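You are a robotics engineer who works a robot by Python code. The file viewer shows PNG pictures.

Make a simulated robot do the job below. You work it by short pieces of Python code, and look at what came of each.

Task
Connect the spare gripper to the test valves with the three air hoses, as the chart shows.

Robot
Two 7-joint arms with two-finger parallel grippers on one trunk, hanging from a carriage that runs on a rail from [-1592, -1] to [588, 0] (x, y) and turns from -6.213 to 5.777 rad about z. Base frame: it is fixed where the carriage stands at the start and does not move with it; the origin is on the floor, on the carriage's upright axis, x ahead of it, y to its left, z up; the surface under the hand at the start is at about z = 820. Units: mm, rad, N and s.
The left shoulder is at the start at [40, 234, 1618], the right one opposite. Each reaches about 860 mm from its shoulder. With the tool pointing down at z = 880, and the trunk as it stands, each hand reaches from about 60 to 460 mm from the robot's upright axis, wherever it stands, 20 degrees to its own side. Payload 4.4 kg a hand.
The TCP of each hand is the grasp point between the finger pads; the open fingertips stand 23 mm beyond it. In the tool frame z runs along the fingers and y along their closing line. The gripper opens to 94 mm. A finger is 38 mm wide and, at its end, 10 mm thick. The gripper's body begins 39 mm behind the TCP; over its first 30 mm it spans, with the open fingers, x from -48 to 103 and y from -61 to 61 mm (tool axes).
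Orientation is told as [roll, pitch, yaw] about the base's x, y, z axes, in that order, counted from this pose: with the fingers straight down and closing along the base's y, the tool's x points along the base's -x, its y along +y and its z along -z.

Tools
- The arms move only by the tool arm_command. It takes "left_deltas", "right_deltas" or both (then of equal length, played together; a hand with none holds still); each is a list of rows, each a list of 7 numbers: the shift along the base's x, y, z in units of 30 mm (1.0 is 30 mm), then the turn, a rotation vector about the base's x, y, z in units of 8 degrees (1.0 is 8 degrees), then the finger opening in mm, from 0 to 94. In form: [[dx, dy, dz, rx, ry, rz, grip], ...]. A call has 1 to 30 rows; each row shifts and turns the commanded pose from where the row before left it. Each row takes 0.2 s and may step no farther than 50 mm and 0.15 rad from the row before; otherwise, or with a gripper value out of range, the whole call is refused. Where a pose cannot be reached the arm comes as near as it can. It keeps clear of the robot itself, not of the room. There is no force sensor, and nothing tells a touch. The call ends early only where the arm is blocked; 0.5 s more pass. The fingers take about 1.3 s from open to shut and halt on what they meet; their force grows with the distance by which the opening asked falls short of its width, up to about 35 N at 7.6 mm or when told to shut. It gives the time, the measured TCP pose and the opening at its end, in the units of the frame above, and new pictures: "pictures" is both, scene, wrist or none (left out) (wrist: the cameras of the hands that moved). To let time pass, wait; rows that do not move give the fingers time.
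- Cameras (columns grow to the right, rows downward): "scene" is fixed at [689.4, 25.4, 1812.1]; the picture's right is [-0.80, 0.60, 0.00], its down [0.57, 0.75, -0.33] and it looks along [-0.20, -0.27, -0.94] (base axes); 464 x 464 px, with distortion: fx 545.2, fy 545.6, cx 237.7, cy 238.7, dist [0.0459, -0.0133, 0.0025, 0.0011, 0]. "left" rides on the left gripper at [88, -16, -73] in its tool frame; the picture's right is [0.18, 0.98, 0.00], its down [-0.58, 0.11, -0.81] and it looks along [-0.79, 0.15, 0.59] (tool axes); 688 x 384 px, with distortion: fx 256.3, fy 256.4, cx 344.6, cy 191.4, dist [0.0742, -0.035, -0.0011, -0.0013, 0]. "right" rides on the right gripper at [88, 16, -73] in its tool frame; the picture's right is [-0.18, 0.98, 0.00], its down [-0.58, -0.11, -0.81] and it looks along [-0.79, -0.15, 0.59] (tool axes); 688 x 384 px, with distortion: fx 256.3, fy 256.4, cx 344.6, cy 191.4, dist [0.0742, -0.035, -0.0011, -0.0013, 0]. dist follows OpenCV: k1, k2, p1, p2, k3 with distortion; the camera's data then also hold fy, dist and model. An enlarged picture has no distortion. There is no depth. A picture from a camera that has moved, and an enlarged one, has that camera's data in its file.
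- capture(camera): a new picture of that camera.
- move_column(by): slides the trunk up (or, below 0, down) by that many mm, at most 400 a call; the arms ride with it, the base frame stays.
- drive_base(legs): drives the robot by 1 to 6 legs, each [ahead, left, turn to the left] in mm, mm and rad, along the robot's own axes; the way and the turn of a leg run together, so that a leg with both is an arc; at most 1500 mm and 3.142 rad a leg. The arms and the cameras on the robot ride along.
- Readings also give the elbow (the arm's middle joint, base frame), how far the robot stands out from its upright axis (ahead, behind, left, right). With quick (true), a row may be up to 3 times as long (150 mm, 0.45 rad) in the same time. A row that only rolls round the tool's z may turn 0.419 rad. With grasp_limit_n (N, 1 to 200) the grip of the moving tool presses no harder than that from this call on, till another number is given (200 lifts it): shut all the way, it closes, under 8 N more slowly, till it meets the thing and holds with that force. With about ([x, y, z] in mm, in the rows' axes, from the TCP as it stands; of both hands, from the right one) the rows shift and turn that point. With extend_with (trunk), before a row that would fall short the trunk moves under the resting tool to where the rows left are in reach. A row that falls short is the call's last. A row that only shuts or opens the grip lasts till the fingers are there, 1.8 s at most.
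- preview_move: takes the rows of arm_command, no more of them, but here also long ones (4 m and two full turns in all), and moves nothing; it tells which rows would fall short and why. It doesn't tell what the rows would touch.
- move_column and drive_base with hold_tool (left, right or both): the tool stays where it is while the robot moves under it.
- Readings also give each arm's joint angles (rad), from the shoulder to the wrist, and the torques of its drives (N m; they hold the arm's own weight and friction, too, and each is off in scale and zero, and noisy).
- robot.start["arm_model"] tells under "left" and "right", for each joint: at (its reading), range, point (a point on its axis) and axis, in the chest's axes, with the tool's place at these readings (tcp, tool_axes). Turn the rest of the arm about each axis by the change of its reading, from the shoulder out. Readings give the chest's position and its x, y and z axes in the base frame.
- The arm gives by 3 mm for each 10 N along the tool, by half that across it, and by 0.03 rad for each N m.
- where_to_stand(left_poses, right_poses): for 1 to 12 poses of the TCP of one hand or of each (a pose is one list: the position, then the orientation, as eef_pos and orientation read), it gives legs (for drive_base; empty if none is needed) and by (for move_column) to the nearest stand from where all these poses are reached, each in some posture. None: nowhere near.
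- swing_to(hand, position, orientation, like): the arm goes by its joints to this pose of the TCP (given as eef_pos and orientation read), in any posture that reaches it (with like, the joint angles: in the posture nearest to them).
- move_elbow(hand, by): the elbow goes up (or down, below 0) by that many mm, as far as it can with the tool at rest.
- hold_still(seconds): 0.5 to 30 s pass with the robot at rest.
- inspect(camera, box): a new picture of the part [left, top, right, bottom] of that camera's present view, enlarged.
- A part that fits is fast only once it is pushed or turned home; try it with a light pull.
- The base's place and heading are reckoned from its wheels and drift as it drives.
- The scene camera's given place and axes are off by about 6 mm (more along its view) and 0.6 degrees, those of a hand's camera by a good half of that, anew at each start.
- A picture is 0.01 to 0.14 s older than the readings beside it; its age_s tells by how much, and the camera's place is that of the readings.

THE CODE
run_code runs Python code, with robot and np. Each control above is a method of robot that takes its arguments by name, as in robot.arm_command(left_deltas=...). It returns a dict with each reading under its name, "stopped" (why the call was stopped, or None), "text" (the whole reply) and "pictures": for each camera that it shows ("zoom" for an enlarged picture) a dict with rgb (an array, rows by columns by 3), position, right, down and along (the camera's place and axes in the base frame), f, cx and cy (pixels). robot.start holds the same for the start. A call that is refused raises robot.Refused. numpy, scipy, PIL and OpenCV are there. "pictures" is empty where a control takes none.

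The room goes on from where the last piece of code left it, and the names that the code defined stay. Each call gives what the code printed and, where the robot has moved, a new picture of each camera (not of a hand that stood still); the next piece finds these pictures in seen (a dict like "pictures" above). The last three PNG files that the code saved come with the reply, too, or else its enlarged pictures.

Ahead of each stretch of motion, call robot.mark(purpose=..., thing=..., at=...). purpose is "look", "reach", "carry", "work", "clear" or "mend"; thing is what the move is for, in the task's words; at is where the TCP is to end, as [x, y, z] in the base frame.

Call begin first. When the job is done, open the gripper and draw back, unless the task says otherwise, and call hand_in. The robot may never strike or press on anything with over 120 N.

Request:
begin()

```text
The code runs in /workdir/runs/start0.
t: 0.0
left_eef_pos: [525.9, -6.2, 1230.2]
left_orientation: [0.0, 0.0, 0.0]
left_gripper_width: 94.0
left_joint angles: [0.819, 0.113, -1.058, 1.34, 0.747, -1.7, 0.969]
left_joint torques: [18.72, -2.87, 5.33, 8.35, 0.2, 0.3, 0.2]
left_elbow: [324.9, 249.9, 1373.2]
right_eef_pos: [351.4, -359.9, 1230.5]
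right_orientation: [0.001, 0.0, 0.001]
right_gripper_width: 94.4
right_joint angles: [-0.044, 0.826, -0.215, 2.103, 0.801, -1.744, 0.529]
right_joint torques: [8.61, 10.93, 4.75, 6.74, 0.02, 0.08, 0.07]
right_elbow: [59.2, -503.7, 1361.2]
trunk travel left (down, up): [-755.0, 15.0]
robot x, y, heading: [0.1, 0.7, -0.002]
stands out: [580.0, 94.0, 329.0, 589.0]
chest position: [-0.5, -0.8, 1618.5]
chest axes: [[1.0, 0.0, 0.0], [0.0, 1.0, 0.0], [0.0, 0.0, 1.0]]
at 0 s; pictures: scene, right, left
```

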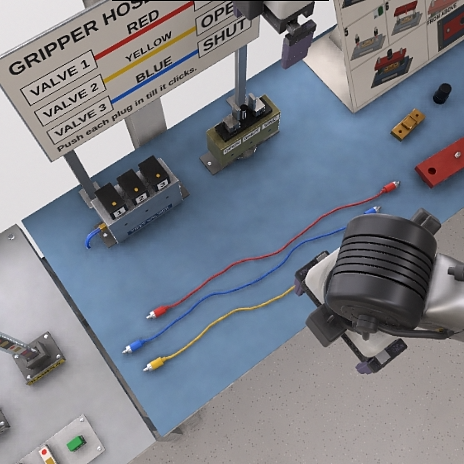

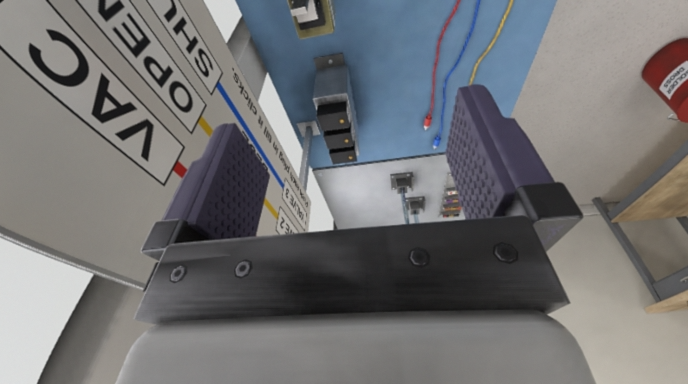

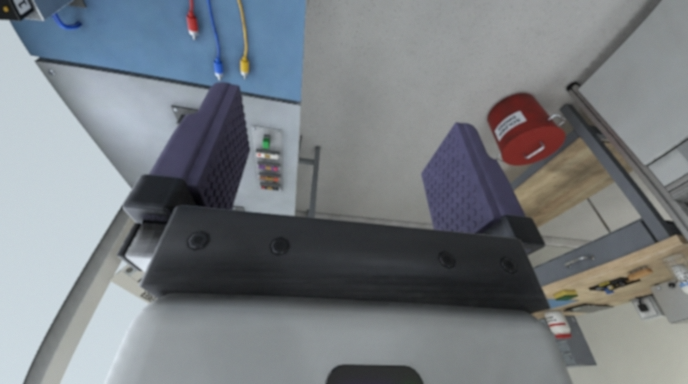

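```python
import json, cv2
from PIL import Image
print(robot.start.keys())
for k,v in robot.start.items():
    if k not in ('pictures',): print(k, v)
for k,v in robot.start['pictures'].items():
    print(k, {a:b for a,b in v.items() if a!='rgb'})
r1=robot.inspect(camera='scene', box=[60,140,210,290])
r2=robot.inspect(camera='scene', box=[190,80,300,190])
r3=robot.inspect(camera='scene', box=[0,0,280,200])
print(r1['text'])
print({a:b for a,b in r1['pictures']['zoom'].items() if a!='rgb'}, r1['pictures']['zoom']['rgb'].shape)
```

```text
dict_keys(['stopped', 'text', 't', 'left_eef_pos', 'left_orientation', 'left_gripper_width', 'left_joint angles', 'left_joint torques', 'left_elbow', 'right_eef_pos', 'right_orientation', 'right_gripper_width', 'right_joint angles', 'right_joint torques', 'right_elbow', 'trunk travel left (down, up)', 'robot x, y, heading', 'stands out', 'chest position', 'chest axes', 'pictures', 'arm_model'])
stopped None
text t: 0.0
left_eef_pos: [525.9, -6.2, 1230.2]
left_orientation: [0.0, 0.0, 0.0]
left_gripper_width: 94.0
left_joint angles: [0.819, 0.113, -1.058, 1.34, 0.747, -1.7, 0.969]
left_joint torques: [18.72, -2.87, 5.33, 8.35, 0.2, 0.3, 0.2]
left_elbow: [324.9, 249.9, 1373.2]
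right_eef_pos: [351.4, -359.9, 1230.5]
right_orientation: [0.001, 0.0, 0.001]
right_gripper_width: 94.4
right_joint angles: [-0.044, 0.826, -0.215, 2.103, 0.801, -1.744, 0.529]
right_joint torques: [8.61, 10.93, 4.75, 6.74, 0.02, 0.08, 0.07]
right_elbow: [59.2, -503.7, 1361.2]
trunk travel left (down, up): [-755.0, 15.0]
robot x, y, heading: [0.1, 0.7, -0.002]
stands out: [580.0, 94.0, 329.0, 589.0]
chest position: [-0.5, -0.8, 1618.5]
chest axes: [[1.0, 0.0, 0.0], [0.0, 1.0, 0.0], [0.0, 0.0, 1.0]]
t 0.0
left_eef_pos [525.9, -6.2, 1230.2]
left_orientation [0.0, 0.0, 0.0]
left_gripper_width 94.0
left_joint angles [0.819, 0.113, -1.058, 1.34, 0.747, -1.7, 0.969]
left_joint torques [18.72, -2.87, 5.33, 8.35, 0.2, 0.3, 0.2]
left_elbow [324.9, 249.9, 1373.2]
right_eef_pos [351.4, -359.9, 1230.5]
right_orientation [0.001, 0.0, 0.001]
right_gripper_width 94.4
right_joint angles [-0.044, 0.826, -0.215, 2.103, 0.801, -1.744, 0.529]
right_joint torques [8.61, 10.93, 4.75, 6.74, 0.02, 0.08, 0.07]
right_elbow [59.2, -503.7, 1361.2]
trunk travel left (down, up) [-755.0, 15.0]
robot x, y, heading [0.1, 0.7, -0.002]
stands out [580.0, 94.0, 329.0, 589.0]
chest position [-0.5, -0.8, 1618.5]
chest axes [[1.0, 0.0, 0.0], [0.0, 1.0, 0.0], [0.0, 0.0, 1.0]]
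arm_model {'left': {'at': [0.81804, 0.11327, -1.05732, 1.34129, 0.747, -1.7003, 0.96831], 'range': [[-1.15192, 2.96706], [-0.40143, 2.56563], [-2.56563, 2.56563], [0.03491, 2.51327], [-2.86234, 2.86234], [-2.00713, 2.00713], [-3.00197, 3.00197]], 'point': [[40.0, 161.4, 0.0], [40.0, 234.3, 0.0], [121.5, 247.1, -76.3], [324.3, 249.6, -245.2], [402.0, 174.1, -254.6], [526.4, -6.7, -226.0], [526.4, -6.7, -281.0]], 'axis': [[0.0, -1.0, 0.0], [0.6836, 0.0, 0.7298], [-0.7252, -0.1131, 0.6792], [-0.5549, -0.488, -0.6737], [-0.562, 0.817, -0.129], [-0.8239, -0.5667, 0.0], [0.0001, 0.0, 1.0]], 'slides': [False, False, False, False, False, False, False], 'tcp': [526.4, -6.7, -388.0], 'tool_axes': [[-1.0, 0.0, 0.0001], [0.0, 1.0, 0.0], [-0.0001, 0.0, -1.0]]}, 'right': {'at': [-0.04363, 0.82467, -0.21468, 2.10242, 0.80163, -1.74428, 0.52918], 'range': [[-1.15192, 2.96706], [-0.40143, 2.56563], [-2.56563, 2.56563], [0.03491, 2.51327], [-2.86234, 2.86234], [-2.00713, 2.00713], [-3.00197, 3.00197]], 'point': [[40.0, -161.4, 0.0], [40.0, -234.4, 0.0], [36.7, -316.9, -76.2], [59.2, -504.8, -260.2], [162.4, -470.6, -263.7], [350.6, -360.6, -225.5], [350.6, -360.6, -280.5]], 'axis': [[0.0, -1.0, 0.0], [-0.999, 0.0, 0.0437], [-0.0296, -0.7343, -0.6781], [0.2441, -0.6632, 0.7075], [0.8506, 0.4968, 0.1722], [0.5044, -0.8634, -0.0004], [-0.0005, 0.0001, -1.0]], 'slides': [False, False, False, False, False, False, False], 'tcp': [350.6, -360.6, -387.5], 'tool_axes': [[-1.0, 0.0004, 0.0005], [0.0004, 1.0, 0.0001], [-0.0005, 0.0001, -1.0]]}}
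scene {'position': array([ 689.4,   25.4, 1812.1]), 'right': array([-0.7988,  0.6016,  0.    ]), 'down': array([ 0.5673,  0.7533, -0.3327]), 'along': array([-0.2002, -0.2658, -0.943 ]), 'f': 545.2, 'cx': 237.7, 'cy': 238.7, 'fy': 545.6, 'dist': array([ 0.0459, -0.0133,  0.0025,  0.0011,  0.    ]), 'model': 'radial', 'age_s': 0.084}
right {'position': array([ 262.7, -344.3, 1304.1]), 'right': array([ 0.1851,  0.9827, -0.0016]), 'down': array([ 0.5811, -0.1081,  0.8066]), 'along': array([ 0.7926, -0.1502, -0.591 ]), 'f': 256.3, 'cx': 344.6, 'cy': 191.4, 'fy': 256.4, 'dist': array([ 0.0742, -0.035 , -0.0011, -0.0013,  0.    ]), 'model': 'radial', 'age_s': 0.035}
left {'position': array([ 437.4,  -24. , 1303.1]), 'right': array([-1.837e-01,  9.830e-01,  7.000e-04]), 'down': array([0.5815, 0.1082, 0.8064]), 'along': array([ 0.7926,  0.1486, -0.5914]), 'f': 256.3, 'cx': 344.6, 'cy': 191.4, 'fy': 256.4, 'dist': array([ 0.0742, -0.035 , -0.0011, -0.0013,  0.    ]), 'model': 'radial', 'age_s': 0.023}
3.10 times; it has an f, cx and cy of its own
{'position': array([ 689.4,   25.4, 1812.1]), 'right': array([-0.7988,  0.6016,  0.    ]), 'down': array([ 0.5673,  0.7533, -0.3327]), 'along': array([-0.2002, -0.2658, -0.943 ]), 'f': 1688.8, 'cx': 549.1, 'cy': 305.3, 'age_s': 0.084} (464, 464, 3)
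at 0 s; pictures: 002_zoom.png, 003_zoom.png, 004_zoom.png
```

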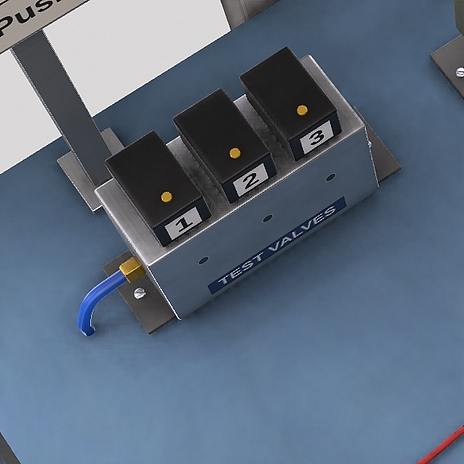

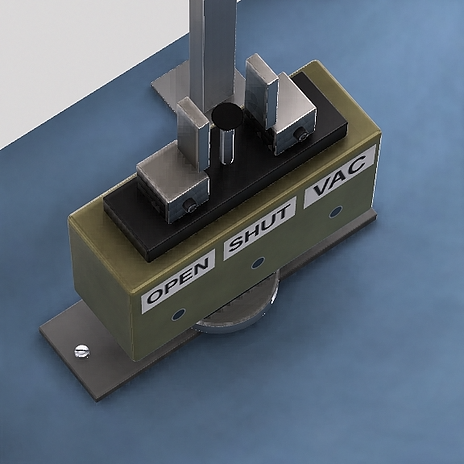

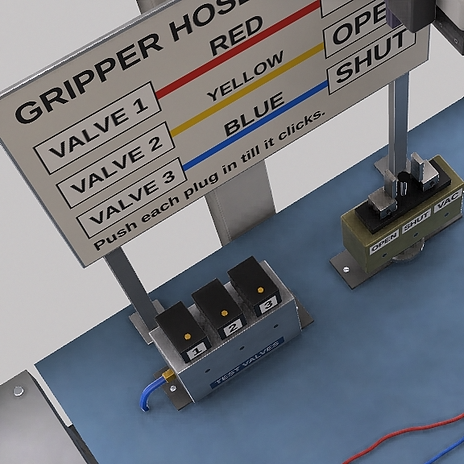

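```python
def ray(pic,u,v):
    f=pic['f']; fy=pic.get('fy',f)
    if 'dist' in pic and pic['dist'] is not None:
        K=np.array([[f,0,pic['cx']],[0,fy,pic['cy']],[0,0,1]])
        p=cv2.undistortPoints(np.array([[[u,v]]],float),K,np.array(pic['dist']))[0,0]
    else:
        p=[(u-pic['cx'])/f,(v-pic['cy'])/fy]
    d=np.array(pic['right'])*p[0]+np.array(pic['down'])*p[1]+np.array(pic['along'])
    return np.array(pic['position'],float), d/np.linalg.norm(d)
def onplane(pic,u,v,z,ax=2):
    o,d=ray(pic,u,v); t=(z-o[ax])/d[ax]; return o+t*d
def proj(pic,P):
    P=np.array(P,float)-np.array(pic['position'])
    x=P@pic['right']; y=P@pic['down']; z=P@pic['along']
    x/=z;y/=z
    if 'dist' in pic and pic['dist'] is not None:
        k1,k2,p1,p2,k3=pic['dist']; r2=x*x+y*y
        s=1+k1*r2+k2*r2*r2+k3*r2**3
        x,y=x*s+2*p1*x*y+p2*(r2+2*x*x), y*s+p1*(r2+2*y*y)+2*p2*x*y
    return np.array([pic['f']*x+pic['cx'],pic.get('fy',pic['f'])*y+pic['cy']])
def tri(obs):
    A=np.zeros((3,3));b=np.zeros(3)
    rs=[ray(*o) for o in obs]
    for o,d in rs:
        M=np.eye(3)-np.outer(d,d);A+=M;b+=M@o
    P=np.linalg.solve(A,b)
    return P,[round(float(np.linalg.norm(np.cross(P-o,d))),2) for o,d in rs]
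np.set_printoptions(precision=3,suppress=True,linewidth=150)
S0=robot.start['pictures']['scene'];R0=robot.start['pictures']['right'];L0=robot.start['pictures']['left']
Zv=r1['pictures']['zoom'];Zg=r2['pictures']['zoom']
Za=robot.inspect(camera='scene', box=[110,295,190,375])['pictures']['zoom']
Zb=robot.inspect(camera='scene', box=[340,160,420,240])['pictures']['zoom']
Zc=robot.inspect(camera='right', box=[270,0,530,200])['pictures']['zoom']
for n,(u,v) in dict(red1=(158,312),blue1=(134,346),yel1=(155,364),red2=(391,186),blue2=(372,210),vbl=(108,247),vbr=(189,194),gbl=(213,175),gbr=(279,131),c1=(22,220),c2=(159,437)).items():
    print(n,onplane(S0,u,v,825))
```

```text
red1 [ 681.76  -227.148  825.   ]
blue1 [ 750.344 -202.155  825.   ]
yel1 [ 737.993 -153.403  825.   ]
red2 [ 170.86  -158.833  825.   ]
blue2 [ 234.896 -142.828  825.   ]
vbl [ 687.33 -388.31  825.  ]
vbr [ 500.401 -385.6    825.   ]
gbl [ 438.023 -390.601  825.   ]
gbr [ 270.299 -389.657  825.   ]
c1 [ 789.638 -534.631  825.   ]
c2 [799.583 -49.578 825.   ]
at 0 s; pictures: 005_zoom.png, 006_zoom.png, 007_zoom.png
```

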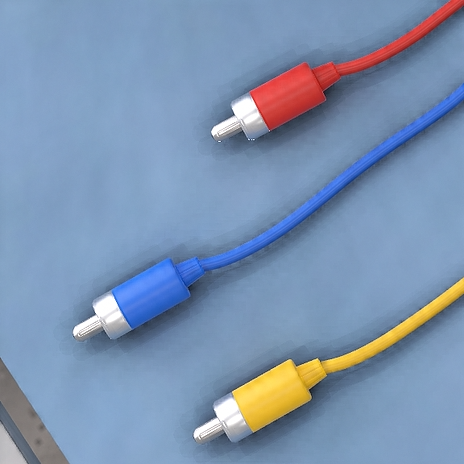

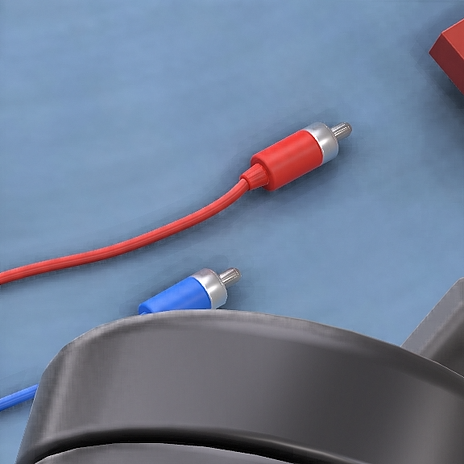

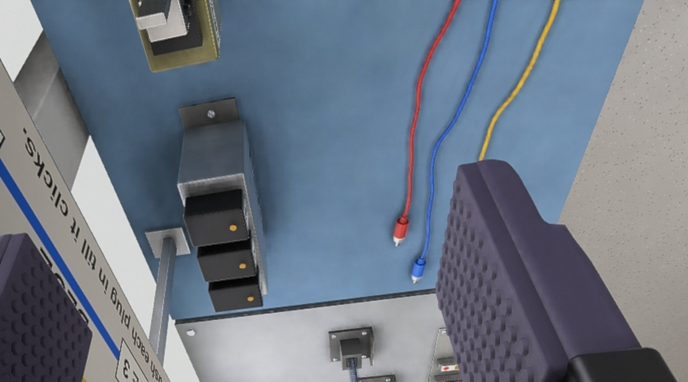

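```python
def zoom(cam,box):
    return robot.inspect(camera=cam, box=[int(b) for b in box])['pictures']['zoom']
def save(pic,name,scale=1,grid=None,marks=None):
    im=pic['rgb'] if isinstance(pic,dict) else pic
    im=np.ascontiguousarray(im).astype(np.uint8)
    if scale!=1: im=cv2.resize(im,None,fx=scale,fy=scale,interpolation=cv2.INTER_CUBIC)
    else: im=im.copy()
    if marks is not None:
        for m in marks:
            p=(np.array(m[:2])+0.5)*scale-0.5
            cv2.drawMarker(im,(int(round(p[0])),int(round(p[1]))),(0,255,0),cv2.MARKER_CROSS,9,1)
    Image.fromarray(im).save(name)
Zr1=zoom('right',[290,40,400,170])
Zr2=zoom('right',[270,0,370,60])
Zl1=zoom('left',[0,0,280,100])
for z in (Zr1,Zr2,Zl1): print(z['rgb'].shape,z['f'])
```

```text
(382, 688, 3) 773.6
(382, 688, 3) 1717.6
(382, 688, 3) 606.9
at 0 s; pictures: 008_zoom.png, 009_zoom.png, 010_zoom.png
```

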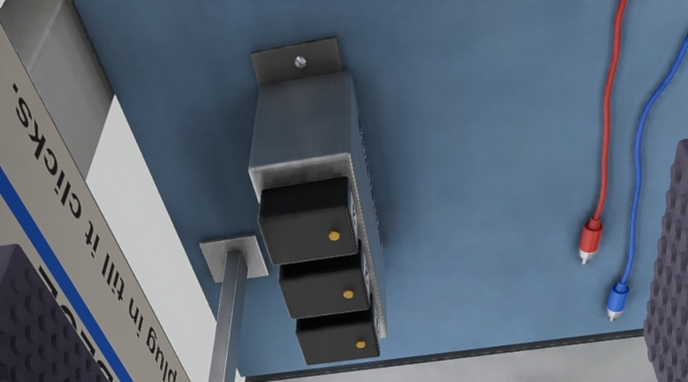

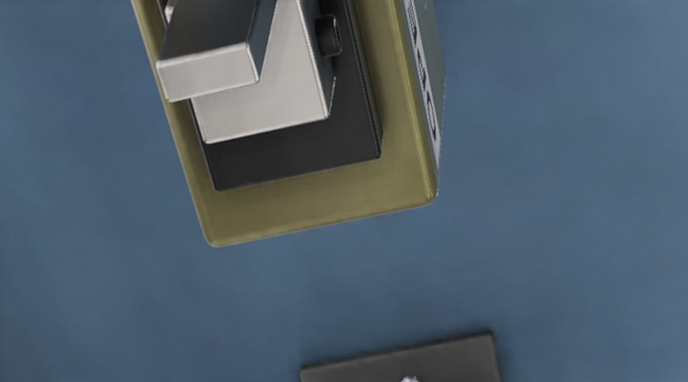

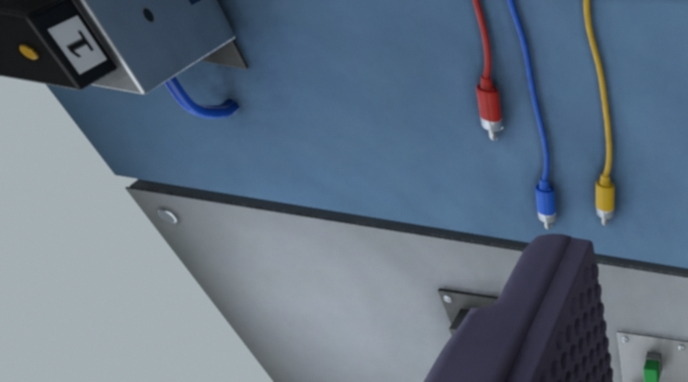

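```python
print('btn1',tri([(Zv,166,197),(Zr1,361,344),(Zl1,29,52)]))
print('btn2',tri([(Zv,234.5,153),(Zr1,348,294)]))
print('btn3',tri([(Zv,302,110),(Zr1,334,236)]))
print('hole1',tri([(Zv,203.5,260),(Zl1,148.5,15)]))
print('red tip',tri([(Za,213,134),(Zr1,584.5,263),(Zl1,493,138)]))
print('blue tip',tri([(Za,76,334),(Zr1,613,320),(Zl1,547,228)]))
print('yel tip',tri([(Za,196,436),(Zl1,604,224)]))
print('top front corner valve -x', tri([(Zv,365,122),(Zr1,349,153)]))
print('top front corner valve +x', tri([(Zv,146,265),(Zr1,385,336),(Zl1,141,93)]))
print('top back corner valve -x', tri([(Zv,308,56),(Zr1,249,168)]))
print('cap3 front -x', tri([(Zv,337,110),(Zr1,349,209)]))
print('gr top front +x', tri([(Zg,130,293),(Zr2,435,202)]))
print('gr top back +x', tri([(Zg,70,216),(Zr2,211,246)]))
print('gr finger top', tri([(Zg,196,130),(Zr2,168,101)]), tri([(Zg,196,130),(Zr2,258,82)]))
for n,(u,v) in dict(h1=(203.5,260),h2=(267,218),h3=(330.5,177)).items():
    print(n,onplane(Zv,u,v,-390,1))
for n,(u,v) in dict(o=(179,314.5),s=(258,262.5),v=(336,212)).items():
    print(n,onplane(Zg,u,v,-390,1))
```

```text
btn1 (array([ 633.623, -402.608,  942.387]), [4.29, 1.65, 5.21])
btn2 (array([ 591.773, -402.113,  939.839]), [1.5, 1.5])
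btn3 (array([ 546.168, -401.827,  939.575]), [1.78, 1.78])
hole1 (array([ 634.189, -390.641,  871.552]), [4.68, 4.68])
red tip (array([ 700.101, -233.854,  821.472]), [4.81, 2.54, 6.72])
blue tip (array([ 768.448, -206.975,  822.444]), [4.73, 3.17, 6.98])
yel tip (array([ 760.517, -163.795,  807.373]), [4.19, 4.19])
top front corner valve -x (array([ 515.553, -387.812,  907.76 ]), [1.2, 1.2])
top front corner valve +x (array([ 663.278, -390.157,  909.403]), [4.68, 1.46, 5.73])
top back corner valve -x (array([ 517.009, -447.191,  903.268]), [1.81, 1.81])
cap3 front -x (array([ 530.059, -390.123,  938.679]), [1.71, 1.71])
gr top front +x (array([ 418.783, -388.038,  913.374]), [1.36, 1.36])
gr top back +x (array([ 417.63 , -435.887,  914.35 ]), [2.45, 2.45])
gr finger top (array([ 368.728, -416.103,  969.375]), [8.94, 8.94]) (array([ 369.765, -405.502,  975.667]), [1.96, 1.96])
h1 [ 636.654 -390.     863.684]
h2 [ 590.896 -390.     863.071]
h3 [ 544.439 -390.     861.185]
o [ 389.598 -390.     856.433]
s [ 343.22 -390.    855.53]
v [ 296.503 -390.     853.794]
at 0 s; pictures: none, as the robot has not moved
```

```python
Zh1=zoom('scene',[225,0,335,110])
Zh2=zoom('scene',[280,220,440,380])
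Zh3=zoom('right',[400,70,620,250])
```

```text
at 0 s; pictures: 011_zoom.png, 012_zoom.png, 013_zoom.png
```

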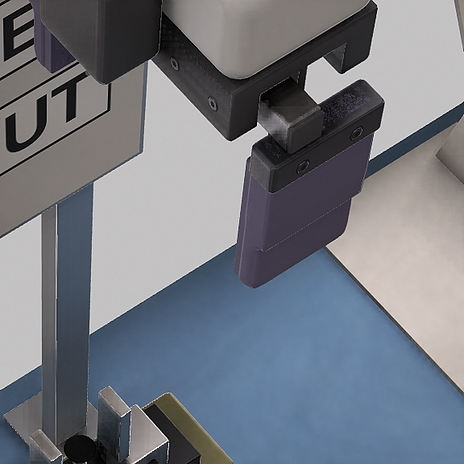

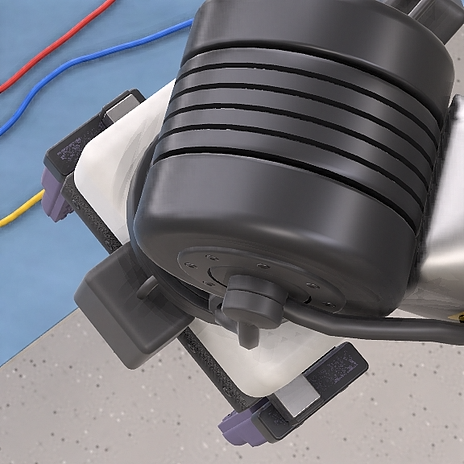

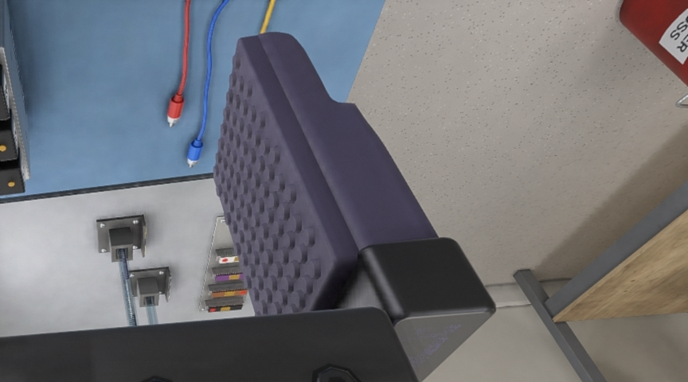

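```python
from scipy.spatial.transform import Rotation as Rot
R_0=np.diag([-1.,1,-1])
def Rtool(o): return Rot.from_euler('xyz',o).as_matrix()@R_0
def orient(R): return Rot.from_matrix(R@R_0.T).as_euler('xyz')
st=robot.start
pR=np.array(st['right_eef_pos']);RR=Rtool(st['right_orientation'])
pL=np.array(st['left_eef_pos']);RL=Rtool(st['left_orientation'])
for uv in [(241,39),(236,50),(213,172),(258,313),(312,311),(335,255),(260,34),(290,34)]:
    P=onplane(Zh3,*uv,pR[1]+47,1); print(uv,RR.T@(P-pR))
print('box on left hand')
for z in (1270,1290,1310,1330):
  print(z,[ (RL.T@(onplane(Zh2,*uv,z)-pL)).round(0) for uv in [(76,292),(135,368),(123,246),(185,328),(88,278),(143,352)]])
print('right hand in scene')
for uv in [(254,289),(238,275),(333,240),(352,198),(264,251),(368,165),(272,192),(384,100),(275,165)]:
    print(uv,[ (RR.T@(onplane(Zh1,*uv,pR[1]+y,1)-pR)).round(0) for y in (57,62,66)])
```

```text
(241, 39) [26.221 47.012 14.52 ]
(236, 50) [23.026 47.007 16.015]
(213, 172) [-9.344 46.974 16.85 ]
(258, 313) [ -9.311  47.011 -20.391]
(312, 311) [ 13.21   47.046 -33.055]
(335, 255) [ 25.502  47.058 -32.011]
(260, 34) [32.172 47.026  6.631]
(290, 34) [38.717 47.043 -3.74 ]
box on left hand
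1270 [array([-46., -11., -40.]), array([-47.,  21., -40.]), array([-23., -14., -40.]), array([-24.,  21., -40.]), array([-40., -12., -40.]), array([-41.,  18., -40.])]
1290 [array([-50., -10., -60.]), array([-51.,  21., -60.]), array([-28., -12., -60.]), array([-29.,  21., -60.]), array([-44., -11., -60.]), array([-45.,  19., -60.])]
1310 [array([-55.,  -8., -80.]), array([-55.,  22., -80.]), array([-33., -10., -80.]), array([-34.,  22., -80.]), array([-49.,  -9., -80.]), array([-50.,  19., -80.])]
1330 [array([ -59.,   -6., -100.]), array([ -59.,   22., -100.]), array([ -38.,   -9., -100.]), array([ -40.,   22., -100.]), array([ -53.,   -8., -100.]), array([ -54.,   20., -100.])]
right hand in scene
(254, 289) [array([-11.,  57.,  36.]), array([-16.,  62.,  27.]), array([-20.,  66.,  19.])]
(238, 275) [array([-19.,  57.,  23.]), array([-24.,  62.,  13.]), array([-28.,  66.,   6.])]
(333, 240) [array([22., 57., 37.]), array([16., 62., 28.]), array([12., 66., 20.])]
(352, 198) [array([27., 57., 21.]), array([21., 62., 12.]), array([17., 66.,  4.])]
(264, 251) [array([-9., 57., 19.]), array([-14.,  62.,  10.]), array([-18.,  66.,   2.])]
(368, 165) [array([32., 57.,  9.]), array([26., 62., -0.]), array([21., 66., -8.])]
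(272, 192) [array([-9., 57., -9.]), array([-14.,  62., -18.]), array([-18.,  66., -25.])]
(384, 100) [array([ 33.,  57., -19.]), array([ 28.,  62., -28.]), array([ 23.,  66., -35.])]
(275, 165) [array([ -9.,  57., -21.]), array([-14.,  62., -30.]), array([-18.,  66., -37.])]
at 0 s; pictures: none, as the robot has not moved
```

```python
Zh4=zoom('scene',[228,0,308,80])
im=Zh4['rgb'].astype(float); im=255*(im/255)**0.55
save(im,'a.png',2)
Zh5=zoom('right',[130,100,300,280]); save(255*(Zh5['rgb']/255.)**0.6,'b.png',1.5)
save(255*(Zh3['rgb']/255.)**0.6,'c.png',1.5)
```

```text
at 0 s; pictures: a.png, b.png, c.png
```

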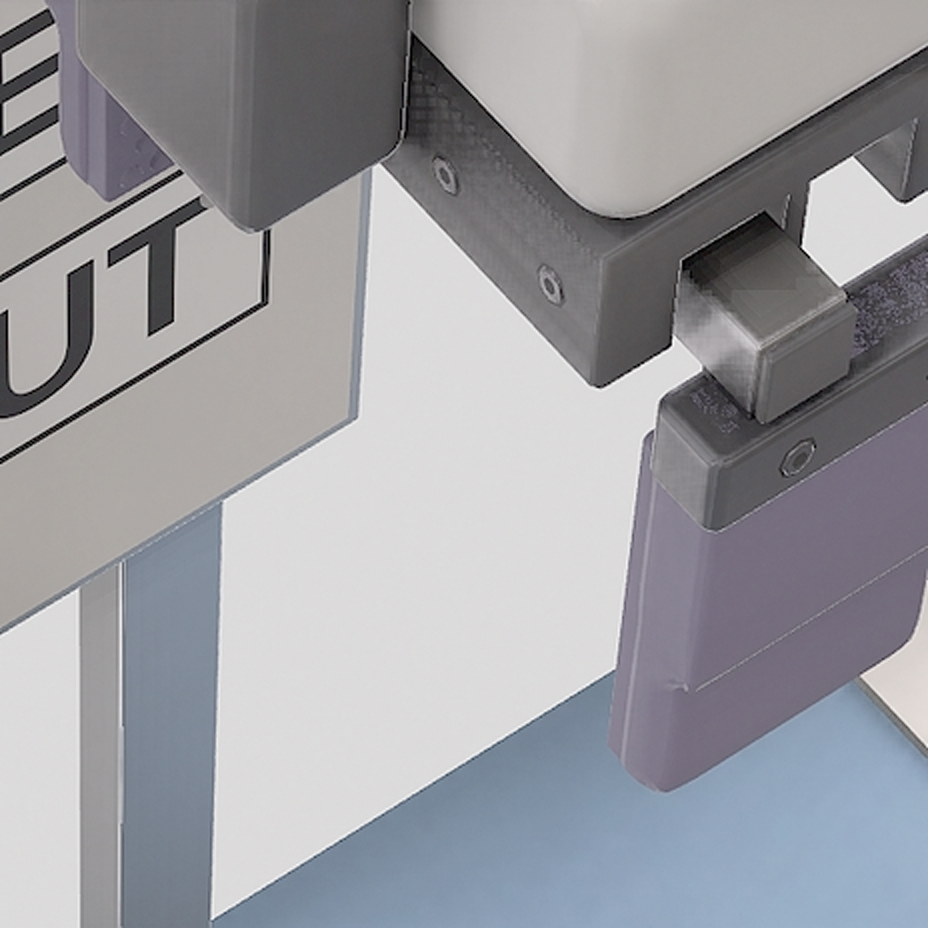

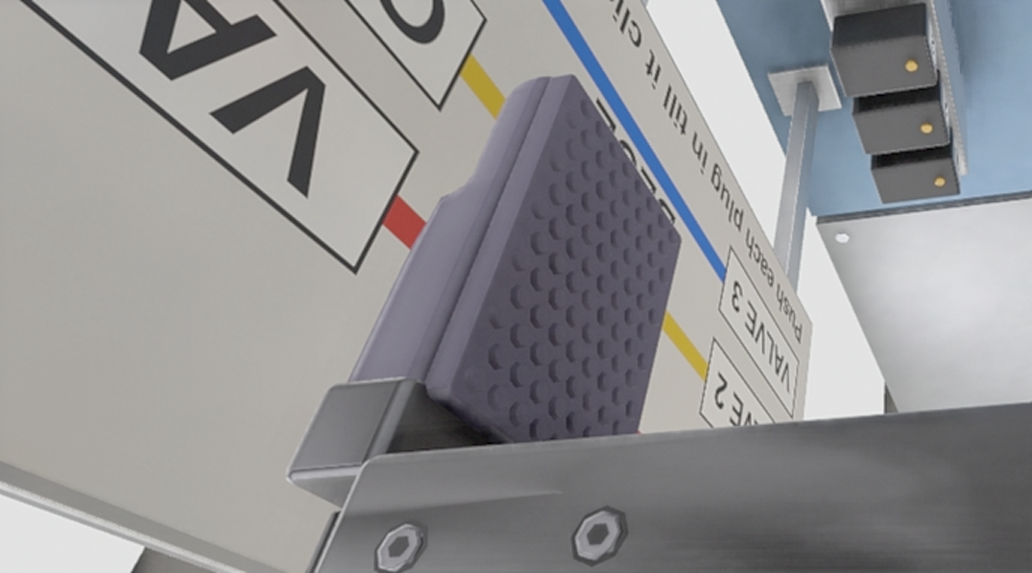

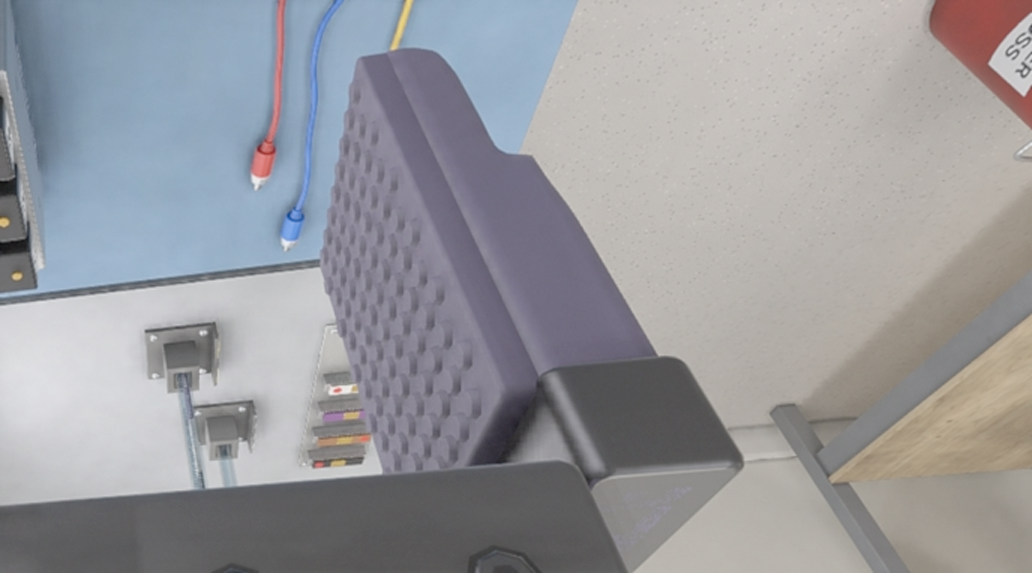

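```python
print('post base L',onplane(S0,88,197,822),'post base R',onplane(S0,232,104,822))
for uv in [(49,161),(259,36),(0,57),(110,0)]:
    print(uv,[onplane(S0,*uv,y,1).round(0) for y in (-470,-490)])
for uv in [(354,111),(464,45),(330,32),(440,93),(410,123),(420,168),(464,140)]: print(uv,onplane(S0,*uv,820).round(0))
th=np.radians(11)
def Rp(yaw,th=th,roll=0):
    # hand facing 'yaw' (plug direction), leaning back by th, rolled about the plug axis
    return Rot.from_euler('z',yaw).as_matrix()@Rot.from_euler('x',roll).as_matrix()@Rot.from_euler('y',-th).as_matrix()@R_0
print(Rp(0), orient(Rp(-np.pi/2)))
LP=[[655,-225,848,*orient(Rp(0))],[725,-200,848,*orient(Rp(0))],[715,-152,848,*orient(Rp(0))],[636,-353,882,*orient(Rp(-np.pi/2))],[544,-353,882,*orient(Rp(-np.pi/2))]]
RP=[[195,-160,848,*orient(Rp(np.pi))],[255,-145,848,*orient(Rp(np.pi))],[250,-90,848,*orient(Rp(np.pi))],[297,-353,877,*orient(Rp(-np.pi/2))],[390,-353,877,*orient(Rp(-np.pi/2))]]
w=robot.where_to_stand(left_poses=[[float(x) for x in p] for p in LP],right_poses=[[float(x) for x in p] for p in RP]); print(w['text'])
zoom('scene',[304,0,464,200]);
```

```text
post base L [ 662.713 -501.367  822.   ] post base R [ 307.886 -501.241  822.   ]
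(49, 161) [array([ 685., -470., 1047.]), array([ 685., -490., 1016.])]
(259, 36) [array([ 270., -470., 1033.]), array([ 253., -490., 1002.])]
(0, 57) [array([ 662., -470., 1279.]), array([ 661., -490., 1258.])]
(110, 0) [array([ 513., -470., 1273.]), array([ 506., -490., 1251.])]
(354, 111) [ 114. -334.  820.]
(464, 45) [-184. -316.  820.]
(330, 32) [  24. -519.  820.]
(440, 93) [ -59. -258.  820.]
(410, 123) [  41. -243.  820.]
(420, 168) [  95. -154.  820.]
(464, 140) [ -19. -147.  820.]
[[-0.982  0.     0.191]
 [ 0.     1.     0.   ]
 [-0.191  0.    -0.982]] [ 0.    -0.192 -1.571]
legs: [[149.5, 0.1, 0.0], [0.0, 0.0, -1.047]]
by: -300.0
at 0 s; pictures: scene, 017_zoom.png
```

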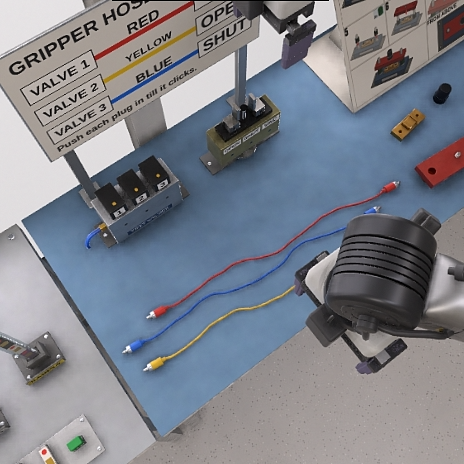

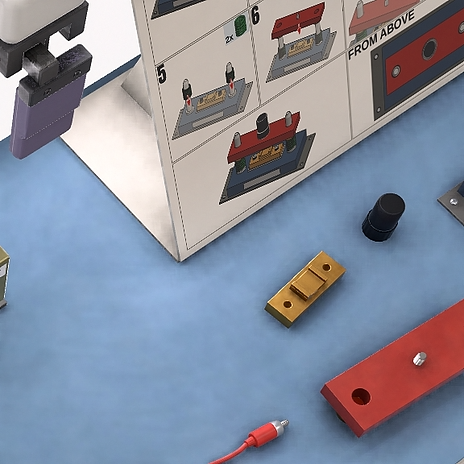

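```python
from scipy.optimize import least_squares
AM=robot.start['arm_model']
def fk(h,q):
    m=AM[h]; R=np.eye(3); t=np.zeros(3); pts=[]
    for i in range(7):
        p=np.array(m['point'][i]); a=np.array(m['axis'][i]); a=a/np.linalg.norm(a)
        pts.append(R@p+t)
        Ri=Rot.from_rotvec(a*(q[i]-m['at'][i])).as_matrix()
        t=R@(p-Ri@p)+t; R=R@Ri
    return R@np.array(m['tcp'])+t, R@np.array(m['tool_axes']).T, pts
def ik(h,P,R,chest,head,q0,wq=2.0):
    Rc=Rot.from_euler('z',head).as_matrix()
    p=Rc.T@(np.array(P)-chest); Rt=Rc.T@R
    rg=np.array(AM[h]['range'])
    def f(q):
        a,b,_=fk(h,q)
        return np.r_[a-p,300*Rot.from_matrix(b@Rt.T).as_rotvec(),wq*(q-q0)]
    s=least_squares(f,np.clip(q0,rg[:,0]+.02,rg[:,1]-.02),bounds=(rg[:,0]+.01,rg[:,1]-.01))
    a,b,pts=fk(h,s.x)
    return s.x,np.linalg.norm(f(s.x)[:6]),Rc@pts[3]+chest
for zc in (1518,1468,1418):
  print('chest z',zc)
  chest=np.array([470,0,zc]);
  for h,PP,s in (('left',LP,1),('right',RP,-1)):
    q=np.array(AM[h]['at'])
    q,e,el=ik(h,[470+s*190,-200,zc-388],Rp(-np.pi/2,0),chest,-np.pi/2,q); print(h,'view',q,round(e,1),el.round(0))
    for p in PP:
        q2,e,el=ik(h,p[:3],Rtool(p[3:]),chest,-np.pi/2,q); print(h,p[:3],q2,round(e,1),el.round(0))
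```

```text
chest z 1518
left view [ 0.276  0.886 -1.188  2.503  0.568 -1.71   1.376] 2.3 [ 976. -122. 1272.]
left [655, -225, 848] [-0.065  0.43  -0.911  1.53   0.098 -1.303  2.487] 0.0 [ 838.  -36. 1167.]
left [725, -200, 848] [-0.154  0.57  -0.847  1.592  0.136 -1.211  2.453] 0.0 [ 887.  -10. 1191.]
left [715, -152, 848] [-0.245  0.577 -0.864  1.644  0.056 -1.202  2.52 ] 0.0 [ 889.   20. 1196.]
left [636, -353, 882] [ 0.35   0.539 -1.28   1.488  0.351 -1.037  1.125] 0.0 [ 871. -164. 1205.]
left [544, -353, 882] [ 0.381  0.345 -1.325  1.398  0.296 -1.125  1.2  ] 0.0 [ 802. -182. 1184.]
right view [-0.231  0.568 -0.58   2.503  0.345 -1.956  0.867] 2.3 [  49.    9. 1196.]
right [195, -160, 848] [-0.508  0.174 -0.161  1.638 -0.127 -1.154  1.849] 0.0 [ 176.  113. 1180.]
right [255, -145, 848] [-0.519  0.122 -0.276  1.642 -0.235 -1.178  1.969] 0.0 [ 198.  119. 1179.]
right [250, -90, 848] [-0.645  0.114 -0.248  1.679 -0.276 -1.095  1.974] 0.0 [ 201.  160. 1202.]
right [297, -353, 877] [ 0.024  0.35  -0.694  1.472  0.171 -1.121  0.677] 0.0 [ 126.  -72. 1160.]
right [390, -353, 877] [ 0.079  0.188 -0.791  1.386  0.055 -1.173  0.785] 0.0 [ 188.  -91. 1149.]
chest z 1468
left view [ 0.276  0.886 -1.188  2.503  0.568 -1.71   1.376] 2.3 [ 976. -122. 1222.]
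left [655, -225, 848] [-0.089  0.486 -0.889  1.729  0.115 -1.446  2.492] 0.0 [ 858.  -29. 1125.]
left [725, -200, 848] [-0.182  0.641 -0.828  1.79   0.161 -1.34   2.473] 0.0 [ 910.   -4. 1155.]
left [715, -152, 848] [-0.274  0.648 -0.851  1.842  0.078 -1.329  2.539] 0.0 [ 912.   25. 1161.]
left [636, -353, 882] [ 0.364  0.605 -1.254  1.675  0.376 -1.167  1.142] 0.0 [ 893. -165. 1168.]
left [544, -353, 882] [ 0.399  0.403 -1.305  1.589  0.319 -1.266  1.216] 0.0 [ 823. -186. 1143.]
right view [-0.231  0.568 -0.58   2.503  0.345 -1.956  0.867] 2.3 [  49.    9. 1146.]
right [195, -160, 848] [-0.571  0.18  -0.137  1.836 -0.117 -1.286  1.818] 0.0 [ 173.  134. 1141.]
right [255, -145, 848] [-0.581  0.133 -0.267  1.84  -0.229 -1.31   1.934] 0.0 [ 194.  139. 1140.]
right [250, -90, 848] [-0.717  0.126 -0.243  1.877 -0.268 -1.216  1.939] 0.0 [ 196.  182. 1167.]
right [297, -353, 877] [ 0.005  0.395 -0.673  1.661  0.189 -1.268  0.69 ] 0.0 [ 110.  -66. 1115.]
right [390, -353, 877] [ 0.066  0.227 -0.782  1.579  0.072 -1.329  0.788] 0.0 [ 173.  -86. 1100.]
chest z 1418
left view [ 0.276  0.886 -1.188  2.503  0.568 -1.71   1.376] 2.3 [ 976. -122. 1172.]
left [655, -225, 848] [-0.103  0.527 -0.865  1.907  0.135 -1.585  2.497] 0.0 [ 872.  -26. 1082.]
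left [725, -200, 848] [-0.199  0.702 -0.805  1.969  0.192 -1.464  2.494] 0.0 [ 929.   -2. 1119.]
left [715, -152, 848] [-0.294  0.71  -0.837  2.023  0.103 -1.452  2.559] 0.0 [ 931.   26. 1126.]
left [636, -353, 882] [ 0.385  0.658 -1.225  1.839  0.411 -1.291  1.157] 0.0 [ 910. -168. 1131.]
left [544, -353, 882] [ 0.425  0.444 -1.283  1.753  0.353 -1.4    1.232] 0.0 [ 838. -193. 1102.]
right view [-0.231  0.568 -0.58   2.503  0.345 -1.956  0.867] 2.3 [  49.    9. 1096.]
right [195, -160, 848] [-0.619  0.182 -0.113  2.016 -0.109 -1.417  1.786] 0.0 [ 172.  149. 1100.]
right [255, -145, 848] [-0.628  0.14  -0.262  2.02  -0.229 -1.44   1.902] 0.0 [ 192.  154. 1099.]
right [250, -90, 848] [-0.777  0.135 -0.241  2.059 -0.267 -1.335  1.909] 0.0 [ 193.  199. 1131.]
right [297, -353, 877] [ 0.001  0.428 -0.651  1.827  0.213 -1.411  0.703] 0.0 [  97.  -65. 1069.]
right [390, -353, 877] [ 0.068  0.253 -0.774  1.745  0.092 -1.479  0.793] 0.0 [ 163.  -87. 1052.]
at 0 s; pictures: none, as the robot has not moved
```

```python
Zn=zoom('scene',[0,280,184,464])
Zn2=zoom('right',[330,150,470,240])
print(onplane(S0,42,358,820), onplane(R0,402,182,820), onplane(R0,413,203,820), onplane(S0,0,338,1000),onplane(S0,0,338,900))
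```

```text
[ 891.988 -284.504  820.   ] [ 896.479 -287.227  820.   ] [1019.791 -251.742  820.   ] [ 889.434 -290.738 1000.   ] [ 914.066 -329.667  900.   ]
at 0 s; pictures: 019_zoom.png, 020_zoom.png
```

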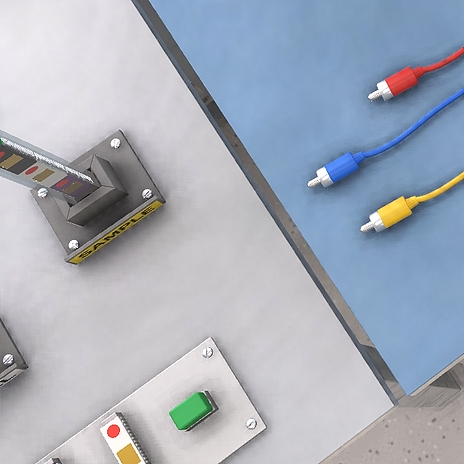

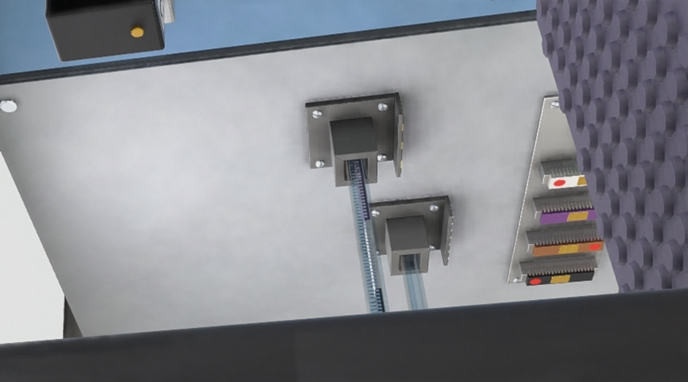

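```python
print('placard edge',onplane(S0,335,0,114,0), 'tube seen up to',onplane(Zn2,375,313,895,0))
from scipy.spatial.transform import Slerp
from scipy.interpolate import CubicSpline, PchipInterpolator
ST=dict(robot.start)
def upd(r):
    global ST
    ST=r
    if r.get('stopped'): print('STOPPED',r['stopped'])
    return r
def pose(h,r=None):
    r=r or ST
    return np.array(r[h+'_eef_pos'],float),Rtool(r[h+'_orientation'])
GR={'left':94.,'right':94.}
def rows_from(P,Rs,G):
    out=[]
    for i in range(1,len(P)):
        d=(P[i]-P[i-1])/30; w=Rot.from_matrix(Rs[i]@Rs[i-1].T).as_rotvec()/np.radians(8)
        out.append([float(x) for x in (*d,*w,G[i])])
    return out
def ease(n,a=0.25):
    # trapezoid speed profile sampled at n steps
    t=(np.arange(n)+0.5)/n; v=np.minimum(1,np.minimum(t,1-t)/a+0.15); s=np.r_[0,np.cumsum(v)]; return s/s[-1]
def line(h,P1,R1,n,g=None,start=None,via=None):
    P0,R0_=start or pose(h); s=ease(n); g0=GR[h]; g=g0 if g is None else g
    P1=np.array(P1,float)
    if via is None: P=P0+np.outer(s,P1-P0)
    else:
        C=[P0]+[np.array(v,float) for v in via]+[P1]; k=len(C)-1
        from math import comb
        P=sum(np.outer(comb(k,i)*s**i*(1-s)**(k-i),C[i]) for i in range(k+1))
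    Rs=Slerp([0,1],Rot.from_matrix([R0_,R1]))(s).as_matrix()
    return rows_from(P,Rs,g0+(g-g0)*s)
def show(r=None):
    r=r or ST
    for h in ('left','right'):
        print(h,r[h+'_eef_pos'],r[h+'_orientation'],'w',r[h+'_gripper_width'],'q',r[h+'_joint angles'],'el',r[h+'_elbow'],'tq',r[h+'_joint torques'])
    print('t',r['t'],r['robot x, y, heading'],r['chest position'],r['stands out'])
def go(left=None,right=None,**kw):
    a={}
    if left is not None: a['left_deltas']=left; GR['left']=left[-1][6]
    if right is not None: a['right_deltas']=right; GR['right']=right[-1][6]
    return upd(robot.arm_command(**a,**kw))
lr=line('left',[225,195,1160],R_0,11); rr=line('right',[205,-235,1160],R_0,11)
print(np.abs(np.array(lr)[:,:3]*30).max(), np.linalg.norm(np.array(lr)[:,:3]*30,axis=1).max())
print(robot.preview_move(left_deltas=lr,right_deltas=rr)['text'])
```

```text
placard edge [ 114.    -450.958 1030.96 ] tube seen up to [ 895.    -293.302  963.862]
33.23192771084342 40.72146706880547
every row is in reach
at 0 s; pictures: scene
```

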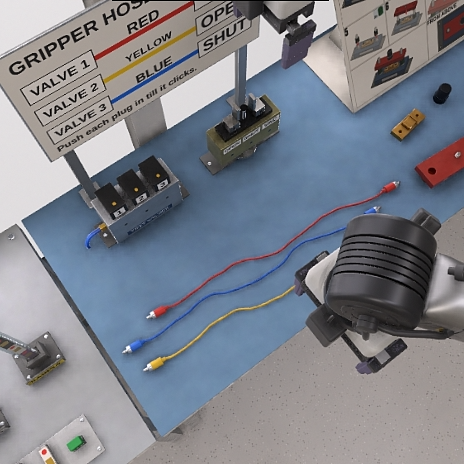

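```python
robot.mark(purpose='reach',thing='red air hose (hands drawn in for the turn to the bench)',at=[225,195,1160])
r=go(lr,rr); show()
S1=robot.capture(camera='scene')['pictures']['scene']
Zs={}
Zs['v']=zoom('scene',[100,165,180,245]); Zs['g']=zoom('scene',[205,100,285,180]); Zs['e2']=zoom('scene',[335,170,415,250])
```

```text
left [225.4, 194.8, 1157.3] [0.0, -0.002, 0.0] w 94.0 q [0.199, 0.85, -1.15, 2.276, 0.503, -1.539, 1.241] el [105.8, 496.5, 1357.8] tq [4.98, 7.89, 3.46, 9.38, 0.27, 0.24, 0.17]
right [203.9, -233.7, 1159.4] [0.001, 0.0, 0.001] w 94.4 q [-0.356, 0.66, -0.483, 2.327, 0.354, -1.66, 0.763] el [-41.0, -451.3, 1322.7] tq [1.13, 6.15, 1.89, 8.61, 0.17, 0.11, -0.02]
t 2.7 [0.1, 0.7, -0.002] [-0.5, -0.9, 1618.5] [274.0, 121.0, 573.0, 532.0]
at 3 s; pictures: scene, right, left, 025_zoom.png, 026_zoom.png, 027_zoom.png
```

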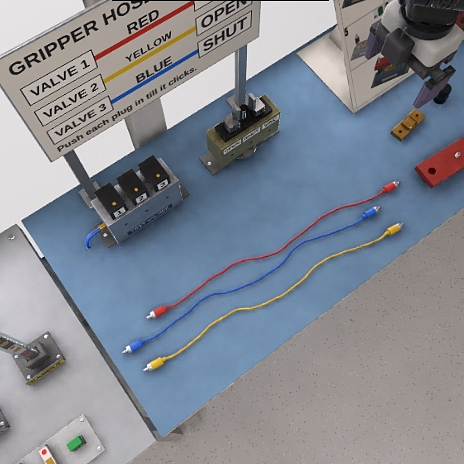

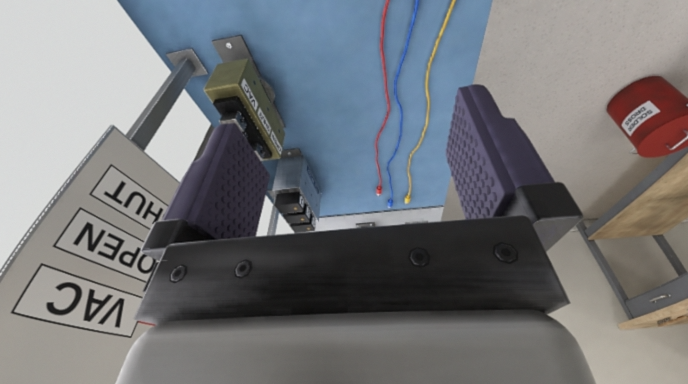

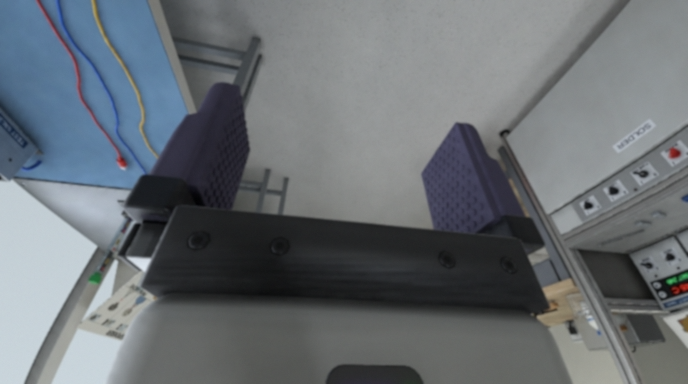

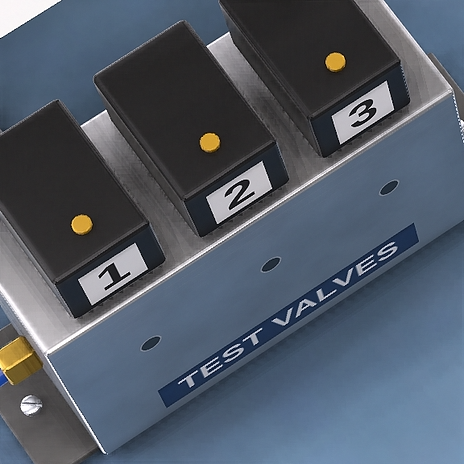

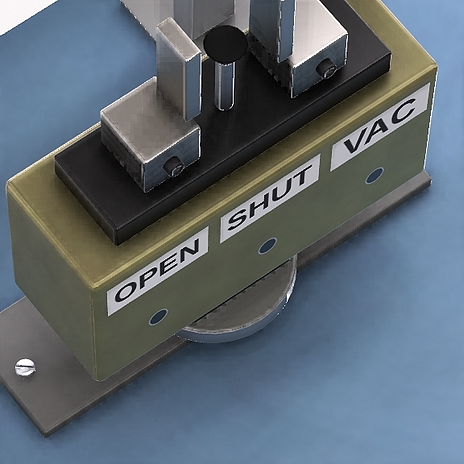

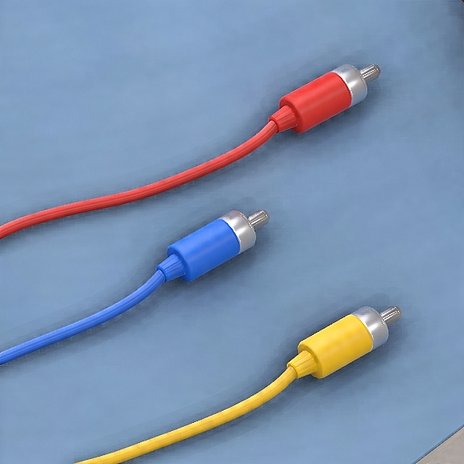

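```python
L1=seen['left'];R1=seen['right']
print('foot',tri([(L0,573,88),(L1,504,134)]),onplane(L1,504,134,0))
Zm=zoom('left',[470,100,688,384]); save(Zm,'a.png',1.5)
for uv in [(565,247),(590,205),(675,153),(665,285),(610,275),(620,384),(688,330)]:
    print(uv,[onplane(L1,*uv,y,1).round(0) for y in (600,700,800)])
```

```text
foot (array([1019.077, 1330.818,   13.215]), [3.42, 3.42]) [1025.905 1338.76     0.   ]
(565, 247) [array([ 460.,  600., 1052.]), array([ 536.,  700., 1010.]), array([613., 800., 967.])]
(590, 205) [array([ 394.,  600., 1014.]), array([455., 700., 962.]), array([517., 800., 911.])]
(675, 153) [array([ 283.,  600., 1013.]), array([317., 700., 962.]), array([352., 800., 910.])]
(665, 285) [array([ 371.,  600., 1140.]), array([ 427.,  700., 1118.]), array([ 482.,  800., 1096.])]
(610, 275) [array([ 422.,  600., 1110.]), array([ 489.,  700., 1081.]), array([ 557.,  800., 1052.])]
(620, 384) [array([ 478.,  600., 1232.]), array([ 559.,  700., 1233.]), array([ 640.,  800., 1233.])]
(688, 330) [array([ 372.,  600., 1190.]), array([ 428.,  700., 1180.]), array([ 484.,  800., 1170.])]
at 3 s; pictures: a.png
```

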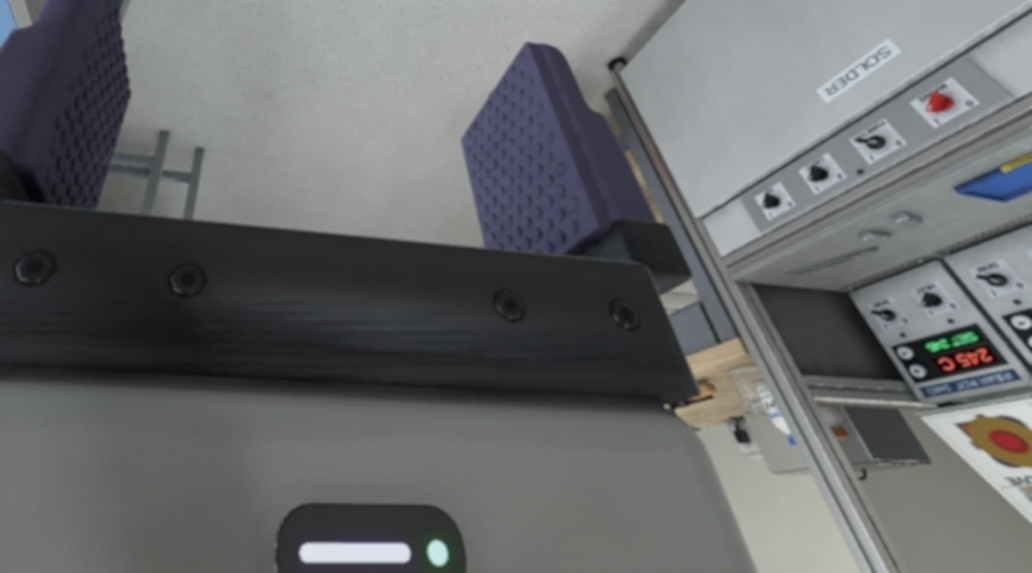

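```python
Zs['e1']=Za
robot.mark(purpose='reach',thing='red air hose (stand square to the bench)',at=[660,-225,1060])
r=upd(robot.drive_base(legs=[[0,0,-1.569],[0,465,0]])); show()
if not r['stopped']:
    r=upd(robot.move_column(by=-100)); show()
```

```text
left [654.4, -220.3, 1158.3] [-0.001, -0.001, -1.551] w 94.0 q [0.199, 0.852, -1.15, 2.278, 0.504, -1.539, 1.241] el [956.4, -95.0, 1358.2] tq [4.86, 7.94, 3.63, 9.67, 0.1, 0.34, 0.21]
right [223.9, -207.8, 1160.7] [0.0, 0.0, -1.551] w 94.4 q [-0.356, 0.66, -0.482, 2.327, 0.356, -1.66, 0.761] el [1.7, 34.5, 1320.1] tq [0.93, 5.9, 1.67, 8.85, -0.03, 0.14, 0.05]
t 9.5 [456.7, 4.1, -1.548] [456.2, 1.0, 1617.4] [274.0, 121.0, 574.0, 532.0]
left [654.3, -221.3, 1058.5] [-0.001, -0.001, -1.551] w 94.0 q [0.201, 0.85, -1.15, 2.276, 0.503, -1.539, 1.241] el [954.3, -93.0, 1257.0] tq [4.16, 7.94, 3.0, 8.94, 0.09, 0.41, 0.13]
right [223.1, -207.7, 1061.6] [0.0, 0.0, -1.551] w 94.4 q [-0.356, 0.661, -0.483, 2.325, 0.358, -1.66, 0.763] el [3.0, 30.6, 1223.9] tq [1.58, 5.14, 1.35, 8.37, -0.02, 0.16, 0.01]
t 11.3 [457.1, 4.1, -1.548] [454.8, -1.0, 1519.1] [274.0, 120.0, 574.0, 533.0]
at 11 s; pictures: scene, right, left
```

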